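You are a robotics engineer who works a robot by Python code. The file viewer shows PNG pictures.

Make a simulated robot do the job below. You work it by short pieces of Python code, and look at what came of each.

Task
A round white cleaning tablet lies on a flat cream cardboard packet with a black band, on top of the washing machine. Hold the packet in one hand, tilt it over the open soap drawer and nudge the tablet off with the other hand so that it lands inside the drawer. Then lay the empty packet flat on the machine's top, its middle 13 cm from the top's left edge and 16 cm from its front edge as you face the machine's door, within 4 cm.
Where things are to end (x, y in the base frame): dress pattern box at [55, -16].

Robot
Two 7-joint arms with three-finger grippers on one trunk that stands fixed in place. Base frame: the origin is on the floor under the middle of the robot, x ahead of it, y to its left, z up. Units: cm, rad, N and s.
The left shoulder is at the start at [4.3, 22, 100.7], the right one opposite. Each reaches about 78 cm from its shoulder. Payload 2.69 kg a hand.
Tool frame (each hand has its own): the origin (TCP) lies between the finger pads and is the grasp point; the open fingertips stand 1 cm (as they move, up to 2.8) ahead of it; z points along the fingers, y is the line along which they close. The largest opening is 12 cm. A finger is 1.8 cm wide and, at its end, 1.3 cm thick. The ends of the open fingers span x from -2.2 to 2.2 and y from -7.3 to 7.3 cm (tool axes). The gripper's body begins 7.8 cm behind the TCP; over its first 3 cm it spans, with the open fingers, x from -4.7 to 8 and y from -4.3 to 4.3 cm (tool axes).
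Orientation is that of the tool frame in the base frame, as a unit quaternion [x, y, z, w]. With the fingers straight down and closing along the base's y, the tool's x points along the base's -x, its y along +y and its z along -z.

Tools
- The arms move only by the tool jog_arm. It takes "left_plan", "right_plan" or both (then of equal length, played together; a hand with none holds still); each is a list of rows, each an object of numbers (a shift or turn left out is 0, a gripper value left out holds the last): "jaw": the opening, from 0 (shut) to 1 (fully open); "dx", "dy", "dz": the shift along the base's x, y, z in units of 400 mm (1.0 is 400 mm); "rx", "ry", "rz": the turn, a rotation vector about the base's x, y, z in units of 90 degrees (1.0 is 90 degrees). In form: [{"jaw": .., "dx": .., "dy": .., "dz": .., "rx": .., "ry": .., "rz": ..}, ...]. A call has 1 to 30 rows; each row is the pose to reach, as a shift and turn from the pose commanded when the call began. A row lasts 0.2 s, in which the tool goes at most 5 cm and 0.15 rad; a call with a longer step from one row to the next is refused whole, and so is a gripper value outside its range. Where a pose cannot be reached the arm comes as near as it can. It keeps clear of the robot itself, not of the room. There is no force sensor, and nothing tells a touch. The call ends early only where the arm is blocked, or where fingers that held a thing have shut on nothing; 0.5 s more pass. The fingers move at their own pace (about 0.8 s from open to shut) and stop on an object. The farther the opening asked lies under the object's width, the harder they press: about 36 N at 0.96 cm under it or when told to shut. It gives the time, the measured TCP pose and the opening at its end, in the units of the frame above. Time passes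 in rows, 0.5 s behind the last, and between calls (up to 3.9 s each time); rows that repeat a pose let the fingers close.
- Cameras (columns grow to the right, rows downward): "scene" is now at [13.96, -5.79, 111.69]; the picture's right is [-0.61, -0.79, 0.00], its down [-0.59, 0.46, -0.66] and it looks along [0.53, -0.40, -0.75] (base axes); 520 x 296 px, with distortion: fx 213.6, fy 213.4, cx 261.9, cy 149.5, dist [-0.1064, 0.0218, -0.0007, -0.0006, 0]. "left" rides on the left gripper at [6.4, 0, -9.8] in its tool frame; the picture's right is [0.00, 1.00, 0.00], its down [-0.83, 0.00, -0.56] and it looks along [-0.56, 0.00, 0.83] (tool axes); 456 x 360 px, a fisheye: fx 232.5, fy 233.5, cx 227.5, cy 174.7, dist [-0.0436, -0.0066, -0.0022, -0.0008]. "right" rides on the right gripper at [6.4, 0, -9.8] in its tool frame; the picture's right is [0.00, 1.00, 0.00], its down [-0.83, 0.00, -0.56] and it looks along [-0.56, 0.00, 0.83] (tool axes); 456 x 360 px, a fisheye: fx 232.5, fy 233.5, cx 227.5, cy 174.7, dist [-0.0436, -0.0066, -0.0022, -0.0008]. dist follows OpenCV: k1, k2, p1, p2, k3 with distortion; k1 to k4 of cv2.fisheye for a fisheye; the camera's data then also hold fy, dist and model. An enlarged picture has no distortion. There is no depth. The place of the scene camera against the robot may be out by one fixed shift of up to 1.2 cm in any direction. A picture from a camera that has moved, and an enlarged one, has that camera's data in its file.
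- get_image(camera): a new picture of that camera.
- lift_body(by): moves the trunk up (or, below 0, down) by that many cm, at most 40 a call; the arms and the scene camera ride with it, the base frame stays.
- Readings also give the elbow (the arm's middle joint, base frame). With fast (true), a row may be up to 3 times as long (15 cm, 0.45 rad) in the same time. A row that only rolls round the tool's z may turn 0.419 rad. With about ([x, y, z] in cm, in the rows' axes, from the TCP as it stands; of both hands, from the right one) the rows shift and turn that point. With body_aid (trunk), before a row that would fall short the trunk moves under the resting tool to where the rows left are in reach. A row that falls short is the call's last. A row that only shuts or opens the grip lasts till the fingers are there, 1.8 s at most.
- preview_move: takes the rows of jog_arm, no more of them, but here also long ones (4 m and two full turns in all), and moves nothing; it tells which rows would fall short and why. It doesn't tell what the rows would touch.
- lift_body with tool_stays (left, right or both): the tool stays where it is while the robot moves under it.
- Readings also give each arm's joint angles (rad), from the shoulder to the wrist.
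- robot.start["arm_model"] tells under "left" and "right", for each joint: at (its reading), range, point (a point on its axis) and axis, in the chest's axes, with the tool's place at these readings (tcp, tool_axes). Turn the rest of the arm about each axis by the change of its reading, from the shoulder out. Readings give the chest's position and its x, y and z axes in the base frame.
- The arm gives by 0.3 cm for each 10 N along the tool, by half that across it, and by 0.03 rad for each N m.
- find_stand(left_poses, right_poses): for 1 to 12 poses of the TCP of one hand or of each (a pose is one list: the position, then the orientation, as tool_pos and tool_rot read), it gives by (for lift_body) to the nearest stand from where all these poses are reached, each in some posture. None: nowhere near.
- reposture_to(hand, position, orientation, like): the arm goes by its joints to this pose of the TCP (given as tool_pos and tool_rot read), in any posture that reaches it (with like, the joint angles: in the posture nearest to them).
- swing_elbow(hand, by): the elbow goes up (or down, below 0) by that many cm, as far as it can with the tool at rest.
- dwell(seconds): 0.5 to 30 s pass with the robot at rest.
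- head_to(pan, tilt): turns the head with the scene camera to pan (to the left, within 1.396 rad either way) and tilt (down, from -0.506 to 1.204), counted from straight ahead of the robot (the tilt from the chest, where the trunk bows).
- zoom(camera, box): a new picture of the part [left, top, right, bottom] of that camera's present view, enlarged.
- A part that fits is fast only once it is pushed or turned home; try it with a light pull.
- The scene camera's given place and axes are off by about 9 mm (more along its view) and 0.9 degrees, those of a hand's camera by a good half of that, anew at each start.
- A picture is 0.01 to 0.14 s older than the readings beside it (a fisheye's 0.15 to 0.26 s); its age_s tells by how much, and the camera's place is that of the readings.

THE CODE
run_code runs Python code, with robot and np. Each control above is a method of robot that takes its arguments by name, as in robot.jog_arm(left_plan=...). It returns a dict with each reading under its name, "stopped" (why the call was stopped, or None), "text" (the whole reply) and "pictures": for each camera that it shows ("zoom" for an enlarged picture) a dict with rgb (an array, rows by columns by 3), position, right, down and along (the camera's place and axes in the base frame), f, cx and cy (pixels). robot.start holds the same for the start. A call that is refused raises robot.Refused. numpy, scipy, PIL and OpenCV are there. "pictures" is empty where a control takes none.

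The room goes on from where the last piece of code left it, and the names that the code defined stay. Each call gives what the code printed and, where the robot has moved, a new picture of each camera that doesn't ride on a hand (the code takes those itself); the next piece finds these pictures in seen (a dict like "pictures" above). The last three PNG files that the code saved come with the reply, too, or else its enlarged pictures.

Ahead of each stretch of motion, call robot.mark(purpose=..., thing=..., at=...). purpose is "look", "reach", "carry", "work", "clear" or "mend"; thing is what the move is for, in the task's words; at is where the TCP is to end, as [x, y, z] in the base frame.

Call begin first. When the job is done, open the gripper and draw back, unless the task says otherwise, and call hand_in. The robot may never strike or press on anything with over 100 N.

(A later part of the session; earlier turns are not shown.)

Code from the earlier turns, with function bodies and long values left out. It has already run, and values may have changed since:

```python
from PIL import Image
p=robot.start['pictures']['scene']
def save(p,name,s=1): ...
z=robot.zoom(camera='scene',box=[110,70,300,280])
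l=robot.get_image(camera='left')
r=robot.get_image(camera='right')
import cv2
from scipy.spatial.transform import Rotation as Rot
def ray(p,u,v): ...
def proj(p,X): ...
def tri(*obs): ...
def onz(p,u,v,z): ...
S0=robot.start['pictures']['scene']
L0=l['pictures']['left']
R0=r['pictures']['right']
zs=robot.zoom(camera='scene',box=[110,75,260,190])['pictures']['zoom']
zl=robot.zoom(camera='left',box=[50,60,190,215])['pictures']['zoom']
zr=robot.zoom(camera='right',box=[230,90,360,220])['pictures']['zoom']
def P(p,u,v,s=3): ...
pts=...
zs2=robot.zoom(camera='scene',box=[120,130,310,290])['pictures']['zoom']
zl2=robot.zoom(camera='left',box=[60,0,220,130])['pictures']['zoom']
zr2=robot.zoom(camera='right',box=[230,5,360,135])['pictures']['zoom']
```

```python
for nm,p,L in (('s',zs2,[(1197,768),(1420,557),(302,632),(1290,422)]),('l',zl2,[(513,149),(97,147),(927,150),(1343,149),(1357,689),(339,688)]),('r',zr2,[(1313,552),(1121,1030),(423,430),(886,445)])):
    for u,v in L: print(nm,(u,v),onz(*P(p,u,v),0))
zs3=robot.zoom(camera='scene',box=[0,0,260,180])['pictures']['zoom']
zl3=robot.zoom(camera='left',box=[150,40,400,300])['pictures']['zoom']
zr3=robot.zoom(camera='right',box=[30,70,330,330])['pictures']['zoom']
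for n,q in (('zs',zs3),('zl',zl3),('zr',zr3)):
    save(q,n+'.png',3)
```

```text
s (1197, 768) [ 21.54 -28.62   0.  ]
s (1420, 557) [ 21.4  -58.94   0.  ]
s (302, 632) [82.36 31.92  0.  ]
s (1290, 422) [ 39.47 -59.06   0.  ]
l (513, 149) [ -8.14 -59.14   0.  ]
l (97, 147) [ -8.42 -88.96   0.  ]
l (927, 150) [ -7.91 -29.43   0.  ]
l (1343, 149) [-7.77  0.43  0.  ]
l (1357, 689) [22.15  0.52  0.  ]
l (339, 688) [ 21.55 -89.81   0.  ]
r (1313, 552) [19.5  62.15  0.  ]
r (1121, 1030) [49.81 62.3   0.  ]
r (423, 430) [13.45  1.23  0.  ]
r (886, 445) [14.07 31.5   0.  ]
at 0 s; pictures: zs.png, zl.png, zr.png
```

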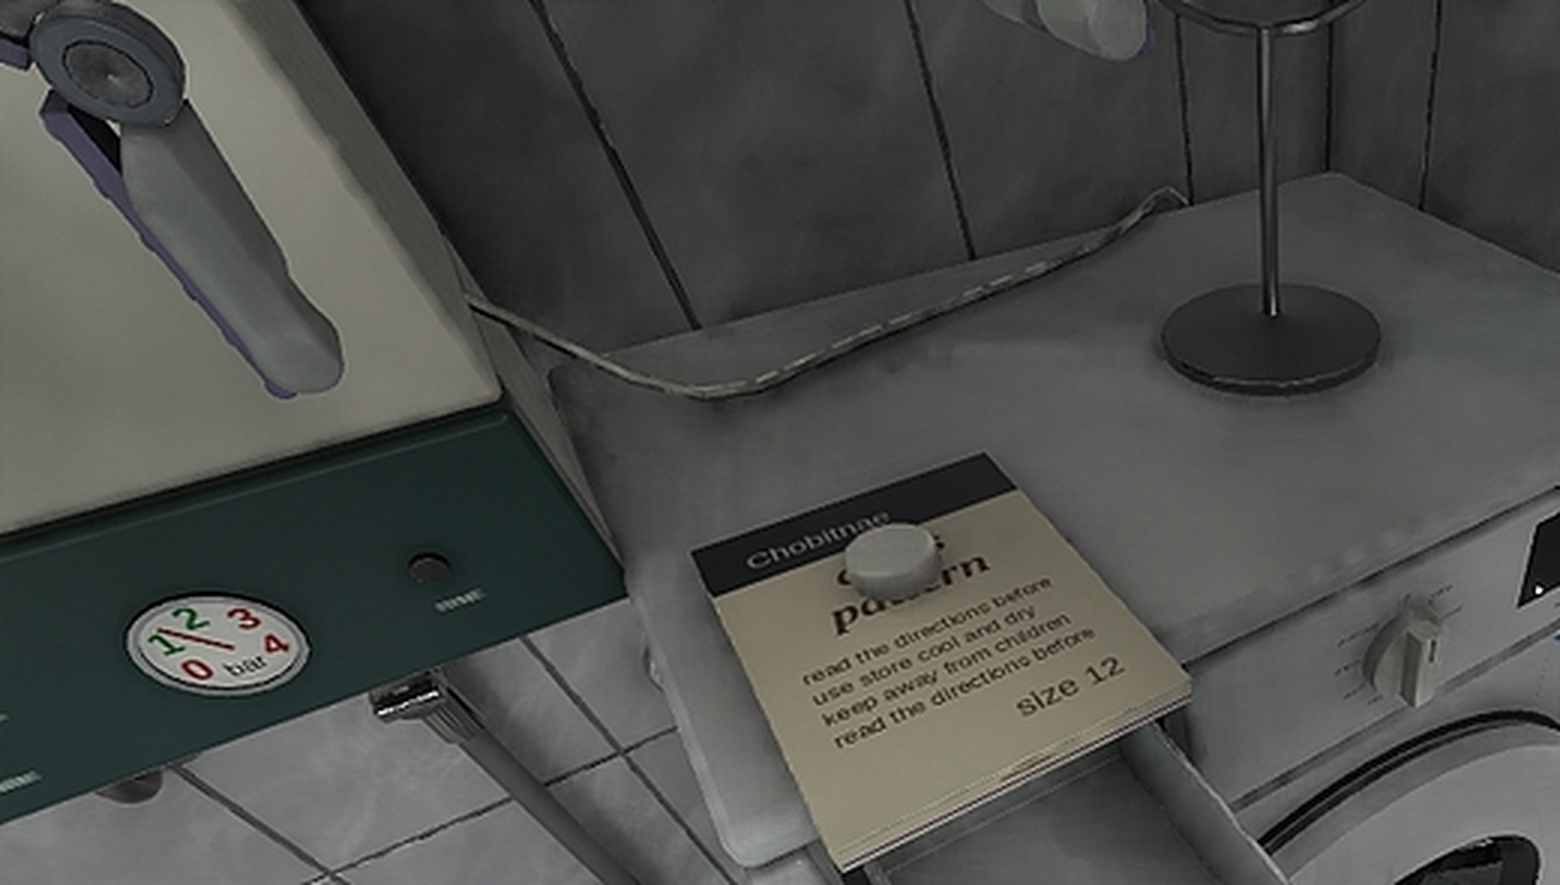

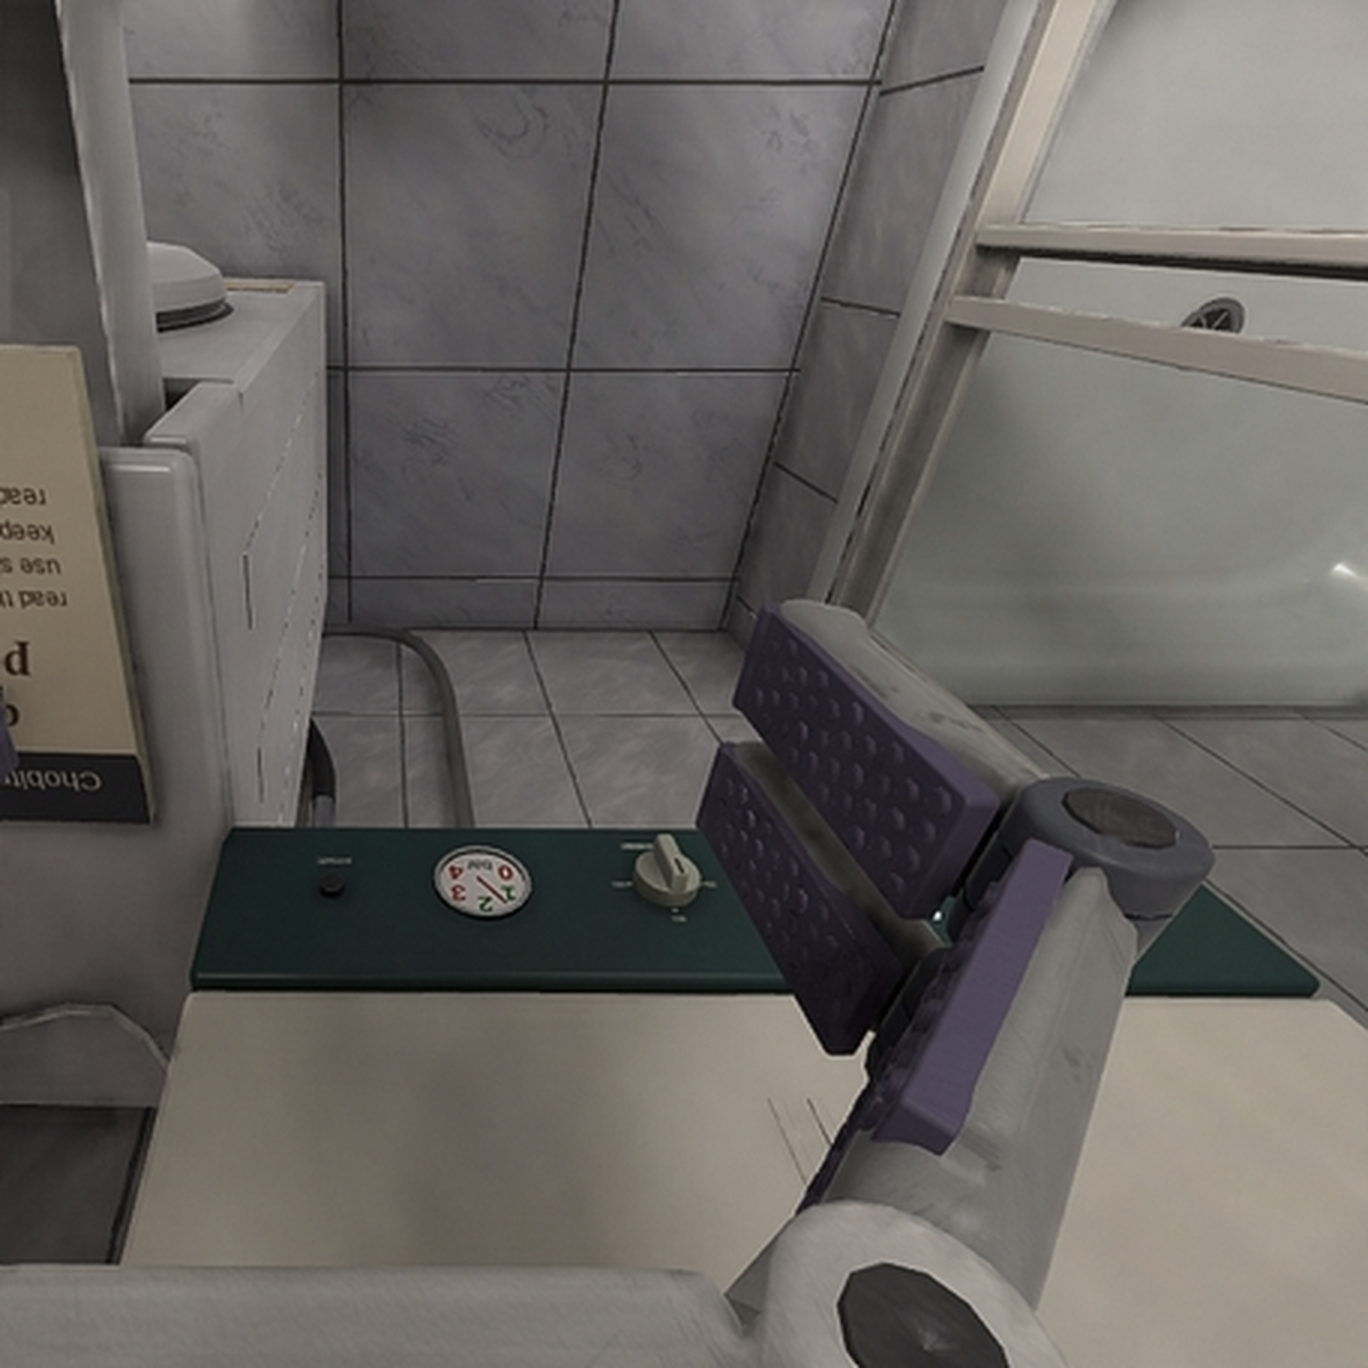

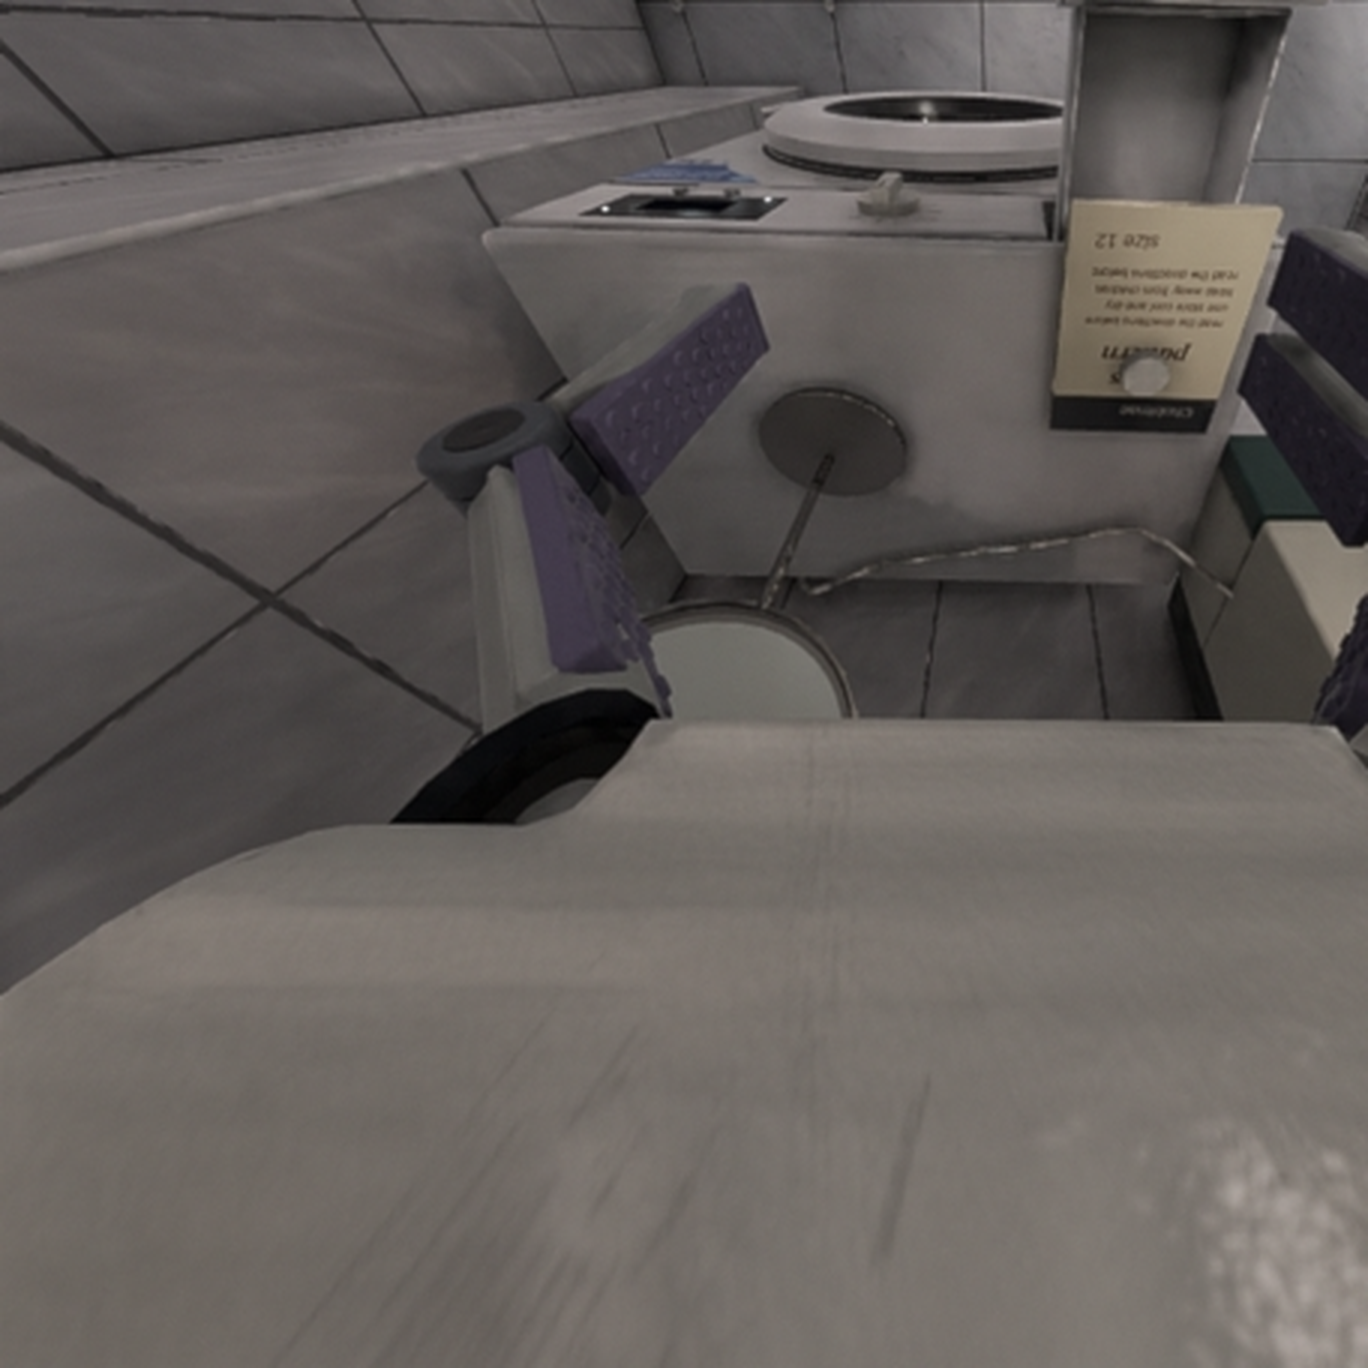

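```python
from scipy.optimize import least_squares
def corr(p,c):
    # c: 3 shift (camera axes), 3 rotvec (camera axes)
    A=np.stack([p['right'],p['down'],p['along']],1)
    q=dict(p);q['position']=p['position']+A@c[:3]
    B=A@Rot.from_rotvec(c[3:]).as_matrix()
    q['right'],q['down'],q['along']=B.T
    return q
def camid(p):
    return int(np.argmin([np.linalg.norm(p['position']-q['position']) for q in (S0,L0,R0)]))
floor=[(P(zs2,1197,768),0,-1),(P(zs2,1420,557),0,-2),(P(zs2,302,632),2,1),
(P(zl2,513,149),-1,-2),(P(zl2,97,147),-1,-3),(P(zl2,927,150),-1,-1),(P(zl2,1343,149),-1,0),(P(zl2,1357,689),0,0),
(P(zl3,341,80),0,0),(P(zl3,605,82),0,1),(P(zl3,346,368),1,0),(P(zl3,569,370),1,1),(P(zl3,349,577),2,0),(P(zl3,543,578),2,1),(P(zl3,871,83),0,2),(P(zl3,795,371),1,2),
(P(zr2,1313,552),0,2),(P(zr2,1121,1030),1,2)]
floorl=[(P(zr2,423,430),0),(P(zr2,886,445),1),(P(zr2,443,200),0),(P(zr2,947,195),1),(P(zr3,982,50),-1),(P(zr3,841,60),-2),(P(zr3,697,50),-3),(P(zs2,1290,422),-2)]
top=['FL','FR','BL','BR','bandL','bandR','s_size','p']
pts['mirror']=[P(zs3,1271,316),P(zr3,830,456)]
pts['mBR']=[P(zs3,1333,172),P(zr3,686,574)]
pts['gauge']=[P(zs3,217,641),P(zl3,483,881)]
pts['boilc']=[P(zs3,627,596),P(zl3,232,828),P(zr3,1229,436)]
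free=['FLb','FRb','mirror','mBR','gauge']
def unpack(x):
    c=x[:18].reshape(3,6);g=x[18:22];zt=x[22]
    X={};i=23
    for k in top: X[k]=np.r_[x[i:i+2],zt];i+=2
    for k in free: X[k]=x[i:i+3];i+=3
    return c,g,zt,X
def res(x):
    c,g,zt,X=unpack(x);r=[]
    for k in X:
        for p,u,v in pts[k]:
            r+=list((proj(corr(p,c[camid(p)]),X[k])[0]-[u,v])/0.7)
    Rz=Rot.from_rotvec([0,0,g[3]])
    for (p,u,v),i,j in floor:
        W=Rz.apply([i*g[2],j*g[2],0])+[g[0],g[1],0]
        r+=list((proj(corr(p,c[camid(p)]),W)[0]-[u,v])/0.7)
    for (p,u,v),j in floorl:
        o,d=ray(corr(p,c[camid(p)]),u,v);W=o-d*o[2]/d[2]
        r.append((Rz.inv().apply(W-[g[0],g[1],0])[1]-j*g[2])/0.25)
    for i,(sp,sr) in enumerate(((.7,.6),(.3,.3),(.3,.3))):
        r+=list(c[i,:3]/sp)+list(c[i,3:]/np.radians(sr))
    return np.array(r)
x0=np.r_[np.zeros(18),22,0.5,30,0,86,np.concatenate([tri(*pts[k])[0][:2] for k in top]),np.concatenate([tri(*pts[k])[0] for k in free])]
sol=least_squares(res,x0,loss='soft_l1')
C,g,zt,X=unpack(sol.x)
np.set_printoptions(precision=2,suppress=True,linewidth=150)
print(C[:,:3],np.degrees(C[:,3:]),g,zt);print(X);print(sol.fun)
def Q(p,u,v,s=3): return P(corr(p,C[camid(p)]),u,v,s)
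print('tab',tri(Q(zs,683,268),Q(zr,546,988)))
print('drawer FR inner top',tri(Q(zl2,437,484),Q(zr2,265,570)))
print('drawer FL inner top',tri(Q(zl2,980,503),Q(zr2,870,587)))
print('panel top R back',tri(Q(zl2,283,420),Q(zr2,222,540),Q(zs2,1145,325)))
print('panel top R front',tri(Q(zl2,240,318),Q(zr2,232,437),Q(zs2,1175,355)))
print('panel top L back',tri(Q(zl2,990,445),Q(zr2,995,560),Q(zs2,668,645)))
print('panel top L front',tri(Q(zl2,972,345),Q(zr2,1018,460),Q(zs2,688,700)))
print('boil',tri(Q(zs3,627,596),Q(zl3,232,828),Q(zr3,1229,436)),tri(Q(zs3,500,398),Q(zl3,190,992),Q(zr3,1266,521)))
print('mach FL',tri(Q(zs,425,775),Q(zl,1250,585)))
zb=X['FLb'][2]
for a in (Q(zl,1150,562),Q(zl,1150,597),Q(zl,100,528),Q(zl,100,570),Q(zr,100,418),Q(zr,100,465),Q(zr,100,488),Q(zr3,485,235),Q(zl,1300,900),Q(zl,1265,900)): print(onz(*a,zb))
```

```text
[[ 1.16 -0.61  0.53]
 [ 0.14 -0.4  -0.95]
 [ 0.03  0.35  0.53]] [[-0.47  0.44  0.03]
 [ 0.42 -0.07 -0.18]
 [ 0.03 -0.68  0.12]] [20.38  0.13 30.17 -0.01] 86.0492887423494
{'FL': array([36.83, -5.52, 86.05]), 'FR': array([ 36.39, -19.43,  86.05]), 'BL': array([56.69, -6.13, 86.05]), 'BR': array([ 56.27, -20.07,  86.05]), 'bandL': array([52.76, -6.08, 86.05]), 'bandR': array([ 52.29, -19.9 ,  86.05]), 's_size': array([ 38.92, -13.62,  86.05]), 'p': array([47.31, -9.62, 86.05]), 'FLb': array([36.8 , -5.48, 84.94]), 'FRb': array([ 36.31, -19.39,  85.04]), 'mirror': array([ 59.31, -40.38,  86.28]), 'mBR': array([ 82.25, -64.08,  83.97]), 'gauge': array([58.57,  9.19, 87.94])}
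[-0.52 -1.31 -0.41 -0.17  0.29 -0.24 -0.08  1.11 -0.45 -0.37  0.09  1.18 -0.45 -0.23 -0.71  0.44  0.19 -0.45  0.04  0.11 -0.    0.06  0.36 -0.32
  0.34 -0.02  0.12 -0.07  0.   -0.1   0.24  0.49 -0.16 -0.59  0.29  0.89  0.96 -0.55 -0.77  0.55  1.92 -0.1   0.61 -0.19  0.29  0.36 -0.24  0.38
 -0.33  0.11 -0.07  0.06 -0.1  -0.97  0.28  0.19 -0.07 -0.74 -0.05 -0.01 -0.05 -0.06  0.02  0.    0.02  0.02 -0.15  0.4  -0.47  0.31  0.39 -0.07
 -0.51 -0.2   0.42  0.41 -0.46 -0.19 -0.15  0.62  0.53 -0.53  0.93  0.08 -1.02 -0.04 -0.07  0.51  0.42 -0.21  0.07  0.52 -0.04 -0.16  0.47  0.43
 -0.42  0.25  0.13 -0.45 -1.46 -0.35 -0.19 -0.42 -0.83  0.39  0.38 -0.14 -1.25 -1.04 -1.38 -0.15  0.88 -0.37  1.66 -0.87  0.76 -0.78  0.73  0.05
  0.47 -1.34 -3.16  1.41 -0.22 -0.59  0.09  1.17  1.75  0.11 -2.26  0.39]
tab (array([ 49.5 , -12.88,  87.29]), [0.02, 0.02])
drawer FR inner top (array([ 25.55, -18.72,  80.04]), [0.04, 0.04])
drawer FL inner top (array([25.93, -5.7 , 80.08]), [0.02, 0.02])
panel top R back (array([ 25.13, -19.91,  82.4 ]), [0.08, 0.11, 0.04])
panel top R front (array([ 23.66, -19.82,  82.58]), [0.1, 0.01, 0.09])
panel top L back (array([25.57, -4.52, 82.52]), [0.05, 0.06, 0.05])
panel top L front (array([24.08, -4.52, 82.49]), [0.04, 0.09, 0.11])
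boil (array([58.85, -2.86, 83.88]), [0.1, 0.06, 0.07]) (array([59.44, -3.18, 93.2 ]), [0.01, 0.05, 0.06])
mach FL (array([40.72, -2.73, 84.1 ]), [0.04, 0.04])
[40.06 -4.54 84.94]
[40.76 -4.67 84.94]
[ 39.33 -25.69  84.94]
[ 40.16 -26.2   84.94]
[ 39.36 -21.39  84.94]
[ 40.19 -21.37  84.94]
[ 40.61 -21.35  84.94]
[ 38.8  -60.99  84.94]
[47.81 -2.42 84.94]
[47.81 -3.24 84.94]
at 0 s; pictures: none, as the robot has not moved
```

```python
state=dict(robot.start)
cmd={h:(np.array(state[h+'_tool_pos'],float),Rot.from_quat(state[h+'_tool_rot'])) for h in('left','right')}
def frame(z,y):
    z=np.array(z,float);z/=np.linalg.norm(z);y=np.array(y,float);y-=z*(y@z);y/=np.linalg.norm(y)
    return Rot.from_matrix(np.stack([np.cross(y,z),y,z],1))
def hd(a): a=np.radians(a);return np.array([np.cos(a),np.sin(a),0])
def rows(h,poses,base=None):
    p0,R0_=base or cmd[h];out=[]
    for p,R,j in poses:
        d=(np.array(p)-p0)/40;rv=(R*R0_.inv()).as_rotvec()/(np.pi/2)
        o=dict(dx=d[0],dy=d[1],dz=d[2],rx=rv[0],ry=rv[1],rz=rv[2])
        if j is not None:o['jaw']=j
        out.append({k:float(v) for k,v in o.items()})
    return out
def FK(h,q,st=None):
    st=st or state
    m=robot.start['arm_model'][h];T=np.eye(4);pts_=[]
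    for i in range(7):
        a=np.array(m['axis'][i]);a=a/np.linalg.norm(a);pt=np.array(m['point'][i])
        pts_.append((T@np.r_[pt,1])[:3])
        M=np.eye(4);M[:3,:3]=Rot.from_rotvec(a*(q[i]-m['at'][i])).as_matrix();M[:3,3]=pt-M[:3,:3]@pt
        T=T@M
    A=np.array(st['chest axes']).T;o=np.array(st['chest position'])
    p=A@(T@np.r_[m['tcp'],1])[:3]+o;R=A@T[:3,:3]@np.array(m['tool_axes']).T
    return p,Rot.from_matrix(R),np.array(pts_)@A.T+o
for h in('left','right'):
    p,R,J=FK(h,state[h+'_joint angles']);print(p,R.as_quat(),J)
for h,yaw,tp in (('right',60,[37,-18.5,85.5]),('right',50,[37,-18.5,85.5]),('left',-90,[38,-7,85.5]),('left',-65,[37.5,-6.5,85.5])):
    R=frame(hd(yaw),[0,0,1]);tp=np.array(tp)
    ps=[(tp-8*hd(yaw)+[0,0,3],R,.4),(tp-6*hd(yaw),R,.4),(tp,R,.4)]
    print(h,yaw,robot.preview_move(**{h+'_plan':rows(h,ps)})['text'])
```

```text
[ 40.28   4.24 102.79] [ 0.  1. -0.  0.] [[  4.18  15.35 100.61]
 [  4.19  21.95 100.61]
 [  8.86  23.12 107.91]
 [ 21.36  23.6  124.24]
 [ 28.2   17.97 126.1 ]
 [ 40.25   4.29 124.83]
 [ 40.26   4.27 119.32]]
[ 33.28 -23.27 107.82] [ 0.  1.  0. -0.] [[  4.18 -15.49 100.61]
 [  4.18 -22.09 100.61]
 [  7.41 -28.45 105.66]
 [ 16.7  -41.43 118.64]
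 [ 22.88 -36.85 123.44]
 [ 33.29 -23.27 129.86]
 [ 33.28 -23.27 124.36]]
right 60 every row is in reach
right 50 every row is in reach
left -90 left hand would fall short: row 1, 2, 3 (row 1: joint 4 at its end (1 is at the shoulder); short by 7.9 cm and 1.658 rad; another posture of the arm reaches the last pose; with body_aid the robot looks for a place from which the rows are in reach)
left -65 left hand would fall short: row 1, 2, 3 (row 1: joint 4 at its end (1 is at the shoulder); short by 8.2 cm and 1.449 rad; another posture of the arm reaches the last pose; with body_aid the robot looks for a place from which the rows are in reach)
at 0 s; pictures: scene
```

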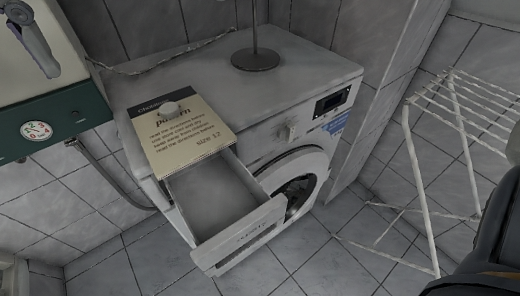

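```python
print('pillar',onz(*Q(zs2,1367,393),0))
print('rack foot',onz(*Q(zs2,1410,546),0.5),onz(*Q(S0,1100,607),0.5))
print('rack corner',tri(Q(S0,1221,303),Q(R0,1000-912,113,2)))
print('drawer floor',tri(Q(zs2,557,268),Q(zr2,612,1150)))
for z in (72,73,74,75): print(z,onz(*Q(zl2,628,560),z),onz(*Q(zr2,735,610),z),onz(*Q(zs2,835,128),z),onz(*Q(zs2,557,268),z))
print('knob',tri(Q(zs3,1425,612),Q(zr3,890,178)))
robot.mark(purpose='look',thing='room beside the washing machine',at=list(cmd['right'][0]))
o=robot.head_to(pan=-0.654,tilt=0.35);print(o['text'])
s1=robot.get_image(camera='scene')['pictures']['scene'];save(s1,'s1.png',3)
```

```text
pillar [ 35.1  -69.67   0.  ]
rack foot [ 21.24 -60.08   0.5 ] [ 20.52 -90.72   0.5 ]
rack corner (array([ 23.97, -56.05,  85.  ]), [0.13, 0.13])
drawer floor (array([38.64, -7.49, 80.27]), [1.3, 1.3])
72 [ 25.34 -19.36  72.  ] [26.08 -5.32 72.  ] [ 46.08 -19.76  72.  ] [46.56 -6.33 72.  ]
73 [ 25.53 -18.78  73.  ] [26.11 -5.71 73.  ] [ 45.27 -19.44  73.  ] [45.73 -6.35 73.  ]
74 [ 25.72 -18.2   74.  ] [26.14 -6.11 74.  ] [ 44.46 -19.13  74.  ] [44.91 -6.37 74.  ]
75 [ 25.91 -17.62  75.  ] [26.18 -6.5  75.  ] [ 43.65 -18.81  75.  ] [44.09 -6.4  75.  ]
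knob (array([ 35.43, -31.68,  83.65]), [0.24, 0.24])
time_s: 1.3
left_tool_pos: [40.32, 4.33, 102.8]
left_tool_rot: [0.001, 1.0, -0.001, 0.001]
left_width: 11.99
left_joint angles: [2.96, 0.134, 0.922, 1.375, -0.522, -1.499, 0.846]
left_elbow: [21.36, 23.49, 124.31]
right_tool_pos: [33.23, -23.22, 107.83]
right_tool_rot: [0.0, 1.0, 0.001, 0.0]
right_width: 12.0
right_joint angles: [2.96, 0.815, 1.274, 1.698, -0.836, -1.93, 0.918]
right_elbow: [16.91, -41.32, 118.82]
trunk travel left (down, up): [-37.4, 6.4]
chest position: [2.33, -0.07, 101.37]
chest axes: [[0.9256, 0.0, -0.3785], [0.0, 1.0, 0.0], [0.3785, 0.0, 0.9256]]
head pan, tilt: [-0.654, 0.353]
at 1 s; pictures: scene, s1.png
```

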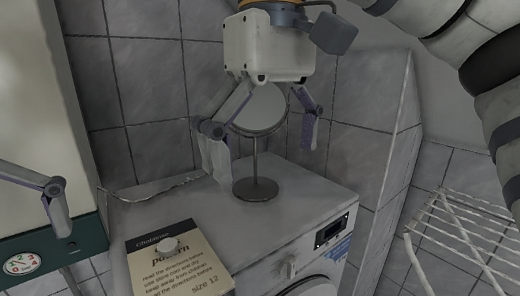

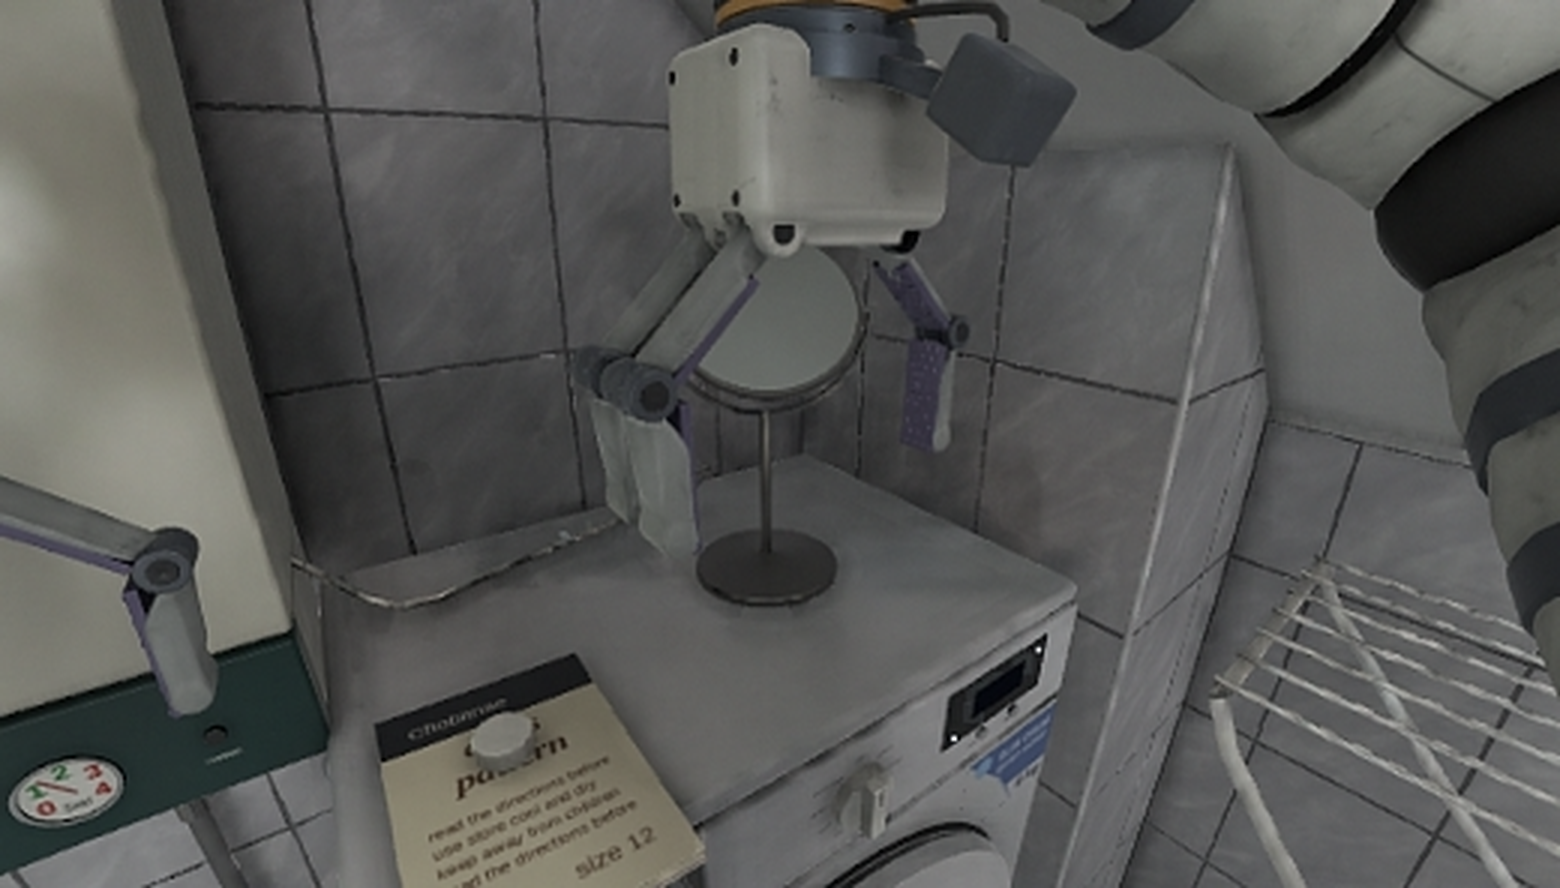

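```python
def onx(p,u,v,x):
    o,d=ray(p,u,v);return (o+d*(x-o[0])/d[0]).round(2)
print('knob',onx(*Q(S0,858,392),38.5),onx(*Q(S0,878,380),36.5))
for z in (83,83.5,84): print(z,onz(*Q(zs,1250,432),z),onz(*Q(zr,100,418),z),onz(*Q(zl,300,536),z))
Rg=frame(hd(55),[0,0,1]);Pg=np.array([36.8,-18.5,85.5])
pk={k:np.array(X[k]) for k in('FL','FR','BL','BR')};pk['tab']=np.array([49.5,-12.88,86.05]);pk['exit']=np.array([49.7,-5.92,86.05])
Rpk=Rot.from_euler('z',-1.8,degrees=True)
def hold(psi,tilt,ex):
    D=Rot.from_euler('z',psi,degrees=True)*Rpk*Rot.from_euler('x',-tilt,degrees=True)*Rpk.inv()
    p=np.array(ex)-D.apply(pk['exit']-Pg)
    return p,D*Rg,{k:p+D.apply(v-Pg) for k,v in pk.items()},D*Rpk
for psi in (5,20,35):
    p,R,c,F=hold(psi,15,[33.3,-14.8,87.2]);a,dn,n=F.as_matrix().T
    Rl=frame(-n,dn)
    l0=c['tab']-dn*4.5+n*2.9;l1=c['exit']-dn*2+n*2.9
    print(psi,p,c,'wrist',p-22*R.as_matrix()[:,2])
    pl,RL=cmd['left']
    Rp=frame([.35,0,-1],[-1,0,0])
    rp=[(Pg-6*hd(55),Rg,.35),(Pg,Rg,.1),(Pg+[0,0,3],Rg,.1),(p,R,.1),(p,R,.1),(p,R,.1),(p,R,.1),(Pg+[0,-3,3],Rg,.1),(Pg+[0,-3,0],Rg,.1),(Pg+[0,-3,0]-8*hd(55),Rg,.3),(Pg+[0,-3,0]-8*hd(55),Rg,.3),(Pg+[0,-3,0]-8*hd(55),Rg,.3)]
    lp=[(pl,RL,1),(pl,RL,1),(pl,RL,1),(l0+n*5,Rl,0),(l0,Rl,0),(l1,Rl,0),(l1+n*5,Rl,0),([32,-12,96],Rp,0),([32,-12,96],Rp,0),([32,-12,96],Rp,0),([33,-16,87.6],Rp,0),([43,-16,87.6],Rp,0)]
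    print(robot.preview_move(left_plan=rows('left',lp),right_plan=rows('right',rp))['text'])
```

```text
knob [ 38.5  -33.48  77.74] [ 36.5  -33.27  80.57]
83 [ 39.66 -23.23  83.  ] [ 40.07 -21.29  83.  ] [ 39.93 -23.51  83.  ]
83.5 [ 39.21 -22.95  83.5 ] [ 39.89 -21.32  83.5 ] [ 39.82 -23.05  83.5 ]
84 [ 38.76 -22.67  84.  ] [ 39.7  -21.34  84.  ] [ 39.71 -22.58  84.  ]
5 [ 21.53 -28.16  90.03] {'FL': array([ 20.44, -15.52,  87.2 ]), 'FR': array([ 21.19, -28.94,  90.8 ]), 'BL': array([ 40.29, -14.41,  87.2 ]), 'BR': array([ 41.05, -27.85,  90.81]), 'tab': array([ 33.69, -21.51,  89.  ]), 'exit': array([ 33.3, -14.8,  87.2])} wrist [ 10.49 -46.58  94.79]
left hand would fall short: row 4, 5, 8, 9, 10, 11, 12 (row 4: the arm would meet the robot's body; short by 1.2 cm and 0.017 rad; the last pose is in reach with the trunk moved by -15.0 cm; with body_aid the robot looks for a place from which the rows are in reach)
20 [ 25.39 -30.75  90.03] {'FL': array([ 21.07, -18.83,  87.2 ]), 'FR': array([ 25.27, -31.59,  90.8 ]), 'BL': array([ 39.95, -12.61,  87.2 ]), 'BR': array([ 44.16, -25.4 ,  90.81]), 'tab': array([ 35.42, -21.18,  89.  ]), 'exit': array([ 33.3, -14.8,  87.2])} wrist [ 19.5  -51.4   94.79]
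left hand would fall short: row 4, 5, 8, 9, 10, 11, 12 (row 4: the arm would meet the robot's body; short by 1.3 cm and 0.017 rad; the last pose is in reach with the trunk moved by -15.0 cm; with body_aid the robot looks for a place from which the rows are in reach)
35 [ 29.78 -32.25  90.03] {'FL': array([ 22.53, -21.85,  87.2 ]), 'FR': array([ 29.89, -33.1 ,  90.8 ]), 'BL': array([ 39.15, -10.97,  87.2 ]), 'BR': array([ 46.54, -22.23,  90.81]), 'tab': array([ 37.  , -20.42,  89.  ]), 'exit': array([ 33.3, -14.8,  87.2])} wrist [ 29.44 -53.73  94.79]
left hand would fall short: row 4, 5, 8, 9, 10, 11, 12 (row 4: the arm would meet the robot's body; short by 1.1 cm and 0.035 rad; the last pose is in reach with the trunk moved by -15.0 cm; with body_aid the robot looks for a place from which the rows are in reach)
at 1 s; pictures: scene
```

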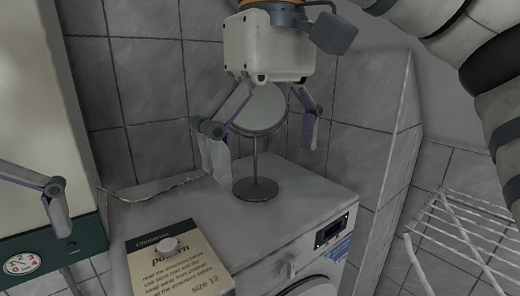

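```python
def pv(h,ps): return robot.preview_move(**{h+'_plan':rows(h,ps)})['text']
for psi in (20,35):
  for lean in (0,10,20):
    p,R,c,F=hold(psi,15,[33.8,-14.3,87.2]);a,dn,n=F.as_matrix().T
    Rl=Rot.from_rotvec(-a*np.radians(lean))*frame(-n,dn);zl_=Rl.as_matrix()[:,2]
    l0=c['tab']-dn*4.5+n*.4-2.5*zl_;l1=c['exit']-dn*2+n*.4-2.5*zl_
    print(psi,lean,l0,zl_,pv('left',[(l0+n*4,Rl,0),(l0,Rl,0),(l1,Rl,0),(l1+n*5,Rl,0)])[:170])
for z_,y_ in (([.3,-.3,-1],[-1,1,0]),([0,-.4,-1],[-1,0,0]),([.3,-.5,-1],[-1,0,0]),([.3,-.5,-1],[1,0,0]),([.5,-.5,-1],[1,1,0]),([0,-.3,-1],[1,0,0]),([.5,-.6,-1],[0,1,0])):
    Rp=frame(z_,y_)
    print(z_,y_,pv('left',[([32,-10,96],Rp,0),([33,-15,87.6],Rp,0),([43,-15,87.6],Rp,0)])[:170])
```

```text
20 0 [ 37.04 -24.1   92.97] [ 0.08 -0.25 -0.97] left hand would fall short: row 1, 2, 3 (row 1: the arm would meet the other arm; short by 4.9 cm and 0.07 rad; another posture of the arm reaches the last pose; with bod
20 10 [ 36.91 -23.71  92.82] [ 0.13 -0.4  -0.91] left hand would fall short: row 1, 2, 3 (row 1: the arm would meet the other arm; short by 3.4 cm and 0.07 rad; another posture of the arm reaches the last pose; with bod
20 20 [ 36.8  -23.35  92.6 ] [ 0.18 -0.54 -0.82] left hand would fall short: row 1, 2 (row 1: the arm would meet the other arm; short by 0.4 cm and 0.017 rad; another posture of the arm reaches the last pose; with body_
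35 0 [ 39.47 -22.93  92.97] [ 0.14 -0.22 -0.97] left hand would fall short: row 1, 2, 3, 4 (row 1: the arm would meet the other arm; short by 3.8 cm and 0.087 rad; another posture of the arm reaches the last pose; with
35 10 [ 39.24 -22.58  92.82] [ 0.23 -0.35 -0.91] left hand would fall short: row 1, 2, 3 (row 1: the arm would meet the other arm; short by 3.1 cm and 0.087 rad; another posture of the arm reaches the last pose; with bo
35 20 [ 39.04 -22.27  92.6 ] [ 0.31 -0.48 -0.82] left hand would fall short: row 1, 2 (row 1: the arm would meet the other arm; short by 0.8 cm and 0.035 rad; another posture of the arm reaches the last pose; with body_
[0.3, -0.3, -1] [-1, 1, 0] every row is in reach
[0, -0.4, -1] [-1, 0, 0] every row is in reach
[0.3, -0.5, -1] [-1, 0, 0] left hand would fall short: row 1, 2 (row 1: joint 1, 7 at its end (1 is at the shoulder); short by 1.2 cm and 0.122 rad; another posture of the arm reaches the last pose
[0.3, -0.5, -1] [1, 0, 0] every row is in reach
[0.5, -0.5, -1] [1, 1, 0] every row is in reach
[0, -0.3, -1] [1, 0, 0] every row is in reach
[0.5, -0.6, -1] [0, 1, 0] every row is in reach
at 1 s; pictures: scene
```

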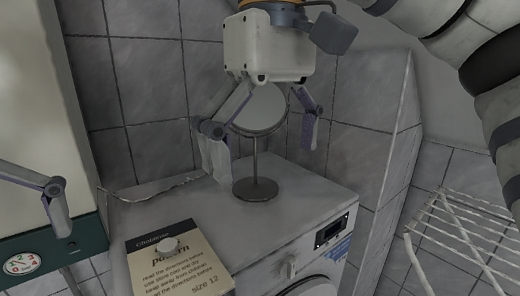

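```python
for psi in (20,30,40):
  for lean in (5,12,20):
    p,R,c,F=hold(psi,15,[33.8,-14.3,87.2]);a,dn,n=F.as_matrix().T
    Rl=Rot.from_rotvec(-a*np.radians(lean))*frame(-n,dn);zl_=Rl.as_matrix()[:,2]
    l0=c['tab']-dn*4.5+n*.4-2.5*zl_;l1=c['exit']-dn*2+n*.4-2.5*zl_
    rp=[(Pg-6*hd(55),Rg,.35),(Pg,Rg,.1),(Pg+[0,0,3],Rg,.1)]+[(p,R,.1)]*5
    lp=[(pl,RL,1)]*4+[(l0+n*3,Rl,0),(l0,Rl,0),(l1,Rl,0),(l1+n*5,Rl,0)]
    print(psi,lean,robot.preview_move(left_plan=rows('left',lp),right_plan=rows('right',rp))['text'][:200])
```

```text
20 5 every row is in reach
20 12 every row is in reach
20 20 every row is in reach
30 5 every row is in reach
30 12 every row is in reach
30 20 every row is in reach
40 5 every row is in reach
40 12 every row is in reach
40 20 every row is in reach
at 1 s; pictures: scene
```

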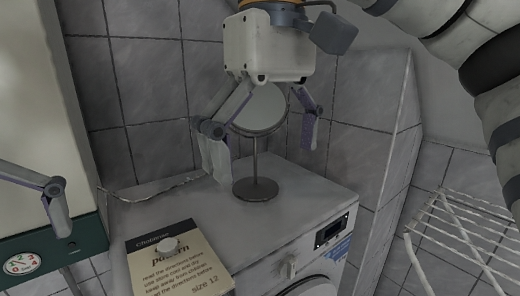

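```python
def ss(t): t=np.clip(t,0,1);return t*t*(3-2*t)
def slerp(A,B,t): return Rot.from_rotvec((B*A.inv()).as_rotvec()*t)*A
def go(left=None,right=None,check=True):
    global state
    kw={}
    if left: kw['left_plan']=rows('left',left)
    if right: kw['right_plan']=rows('right',right)
    if check:
        t=robot.preview_move(**kw)['text']
        if 'every row is in reach' not in t: raise RuntimeError(t)
    o=robot.jog_arm(**kw);state=o
    for h,ps in(('left',left),('right',right)):
        if ps:
            cmd[h]=(np.array(ps[-1][0],float),ps[-1][1])
            print(h,'pos',o[h+'_tool_pos'],'err',np.array(o[h+'_tool_pos'])-cmd[h][0],'rot err deg',np.degrees((Rot.from_quat(o[h+'_tool_rot'])*cmd[h][1].inv()).as_rotvec()),'w',o[h+'_width'],'elbow',o[h+'_elbow'],o[h+'_joint angles'])
    print('stopped',o['stopped'],'chest',o.get('chest position'))
    if o['stopped']: print(o['text']);raise RuntimeError('stopped')
    return o
def line(h,p1,R1,j,n):
    p0,R0_=cmd[h];return [(p0+(np.array(p1)-p0)*ss(i/n),slerp(R0_,R1,ss(i/n)),j) for i in range(1,n+1)]
pre=Pg-6*hd(55)+[0,0,0.2]
robot.mark(purpose='reach',thing='cream cardboard packet',at=[float(v) for v in Pg])
robot.head_to(pan=-0.654,tilt=0.845)
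p0,R0_=cmd['right'];N=20
ps=[(p0+(pre-p0)*ss((i/N)**1.15),slerp(R0_,Rg,ss(i/18)),1-0.68*ss(i/12)) for i in range(1,N+1)]
o=go(right=ps)
r1=robot.get_image(camera='right')['pictures']['right'];save(r1,'r1.png',3)
zs4=robot.zoom(camera='scene',box=[170,100,330,210])['pictures']['zoom'];save(zs4,'zs.png',3)
```

```text
right pos [33.43, -23.41, 85.81] err [0.07 0.   0.11] rot err deg [ 0.13  0.13 -0.05] w 4.01 elbow [-5.43, -46.22, 88.28] [2.712, 2.194, 0.524, 2.243, -0.524, -0.677, -0.049]
stopped None chest [2.33, -0.07, 101.39]
at 7 s; pictures: scene, r1.png, zs.png
```

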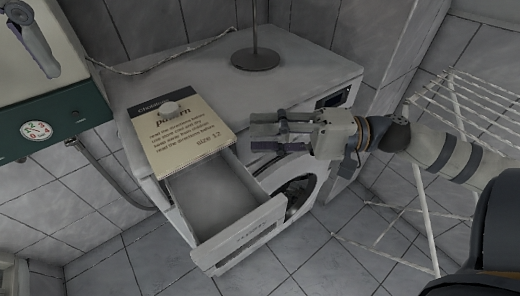

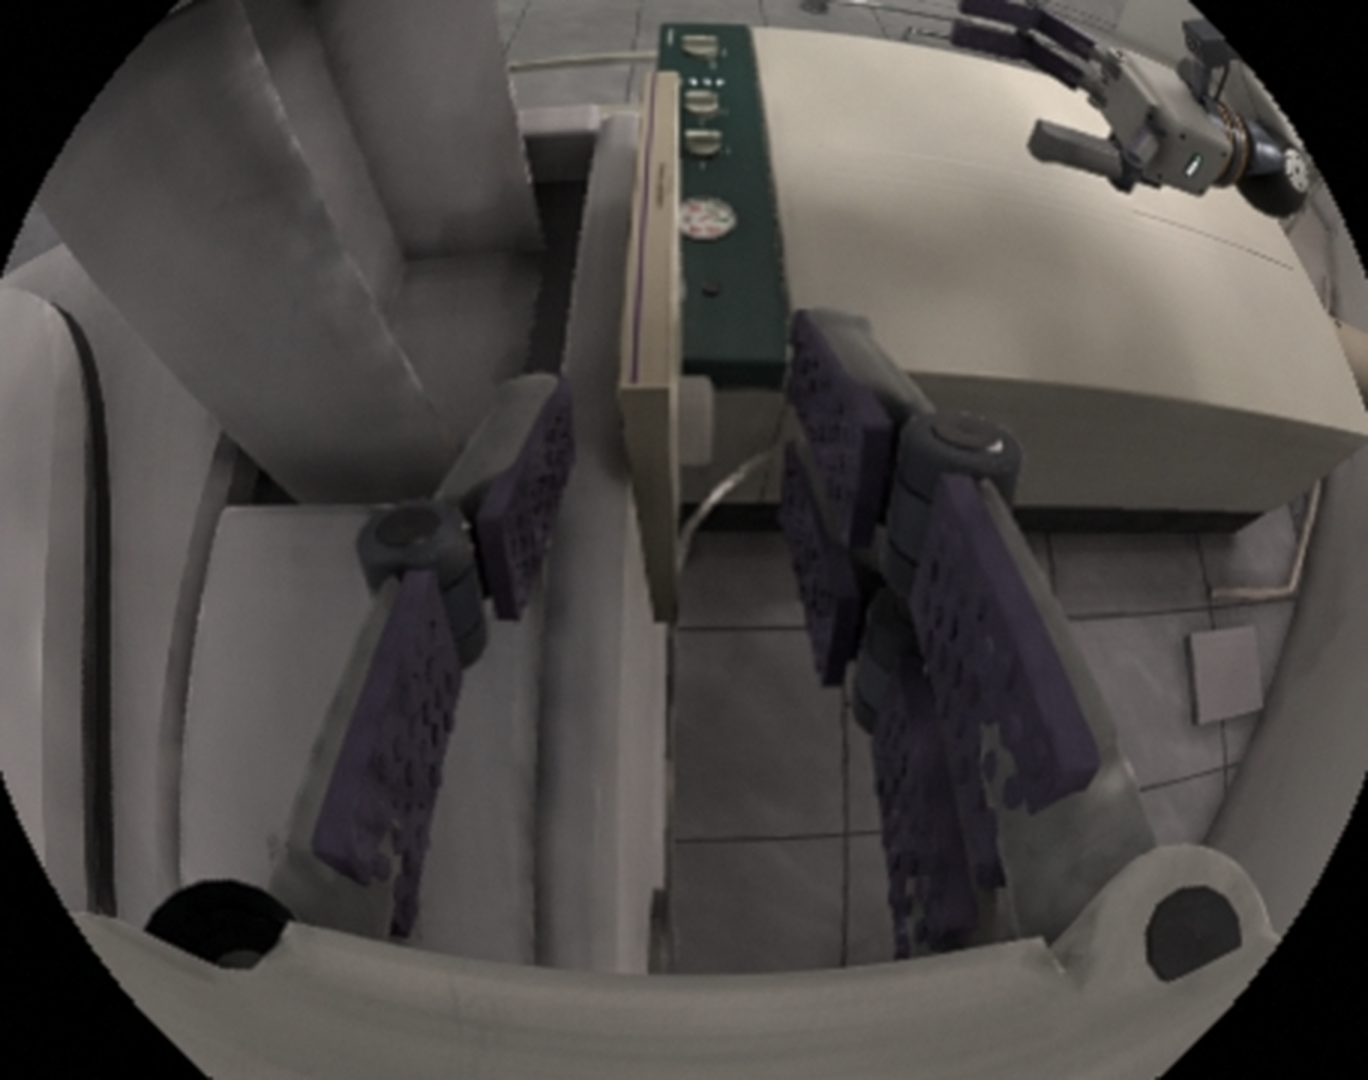

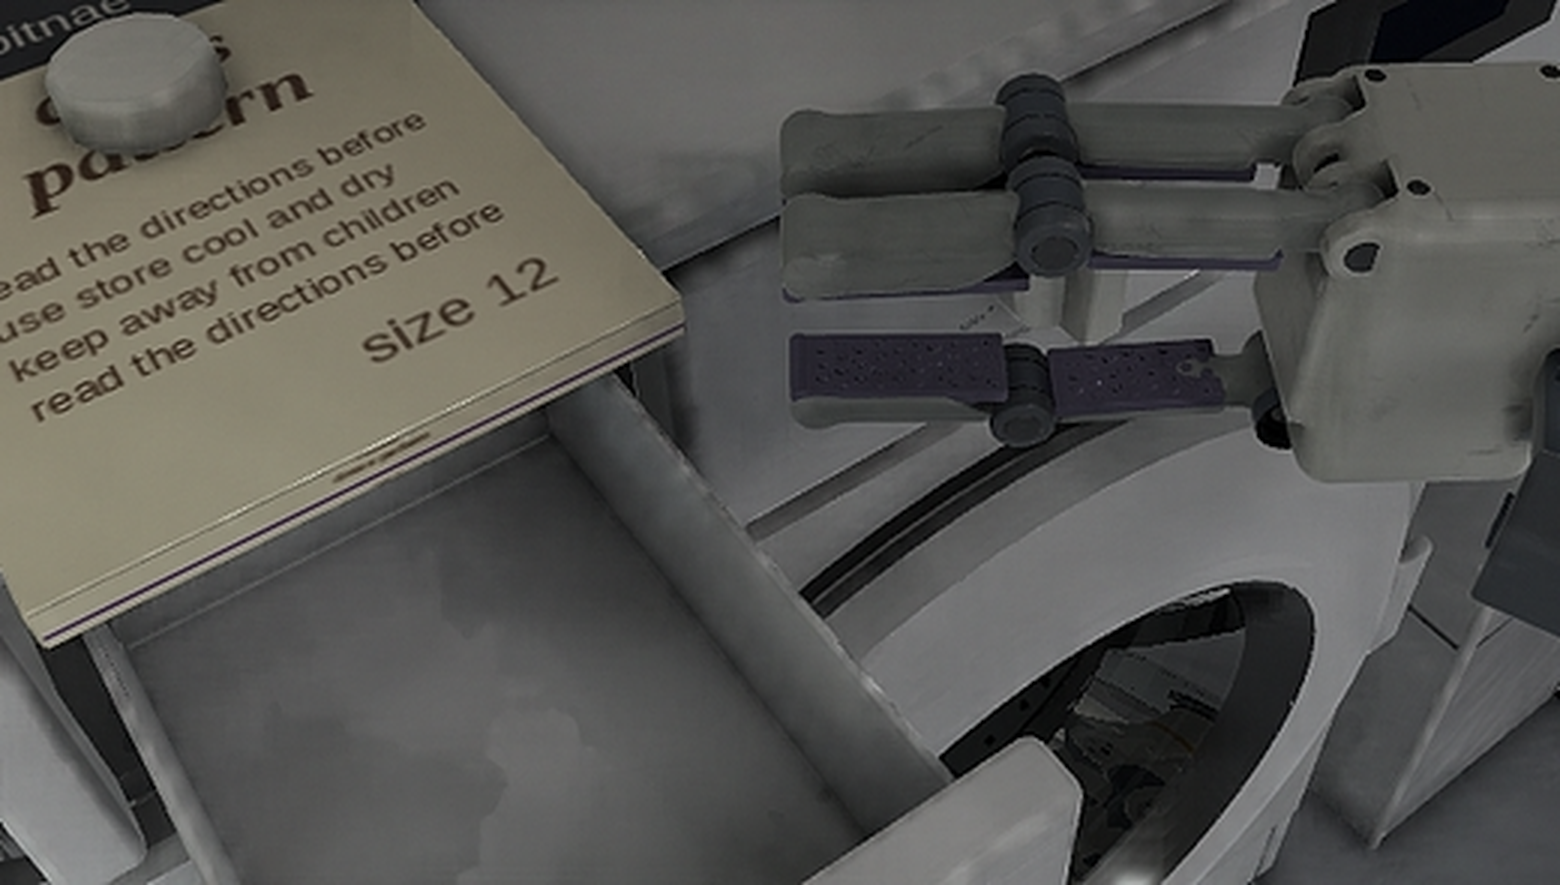

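```python
def QQ(i,p,u,v,s=3): return P(corr(p,C[i]),u,v,s)
print('rail',onz(*Q(S0,1221,303),85),onz(*Q(S0,1520,472),85))
zr4=robot.zoom(camera='right',box=[150,70,320,240])['pictures']['zoom'];save(zr4,'zr.png',3)
zl4=robot.zoom(camera='left',box=[10,30,130,150])['pictures']['zoom'];save(zl4,'zl.png',3)
print('FR',tri(QQ(0,zs4,681,295),QQ(2,r1,668,387)),tri(QQ(0,zs4,685,331),QQ(2,r1,619,388)))
print('lower tip near',tri(QQ(0,zs4,793,390),QQ(2,r1,570,378)),'far',tri(QQ(0,zs4,790,336),QQ(2,r1,576,452)))
Pn=np.array(state['right_tool_pos']);Rn=Rot.from_quat(state['right_tool_rot'])
print('model',Pn+Rn.apply([.9,-2,2.8]),Pn+Rn.apply([-.9,-2,2.8]))
print((proj(corr(r1,C[2]),[X['FR'],X['FRb'],X['FL'],X['FLb'],X['BR']])+.5)*3)
print(zs4['position'],zs4['along'],S0['along'])
```

```text
rail [ 23.9  -56.24  85.  ] [  3.34 -56.06  85.  ]
FR (array([ 36.69, -19.55,  85.47]), [0.23, 0.23]) (array([ 36.68, -19.56,  84.35]), [0.21, 0.21])
lower tip near (array([ 34.3 , -20.8 ,  83.67]), [0.19, 0.19]) far (array([ 35.67, -21.69,  83.66]), [0.21, 0.21])
model [ 34.3  -20.6   83.81] [ 35.77 -21.63  83.81]
[[701.07 383.25]
 [655.65 379.98]
 [695.63  75.09]
 [664.48  74.24]
 [695.   620.95]]
[ 13.95  -5.79 111.71] [ 0.53 -0.4  -0.75] [ 0.53 -0.4  -0.75]
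at 7 s; pictures: zr.png, zl.png
```

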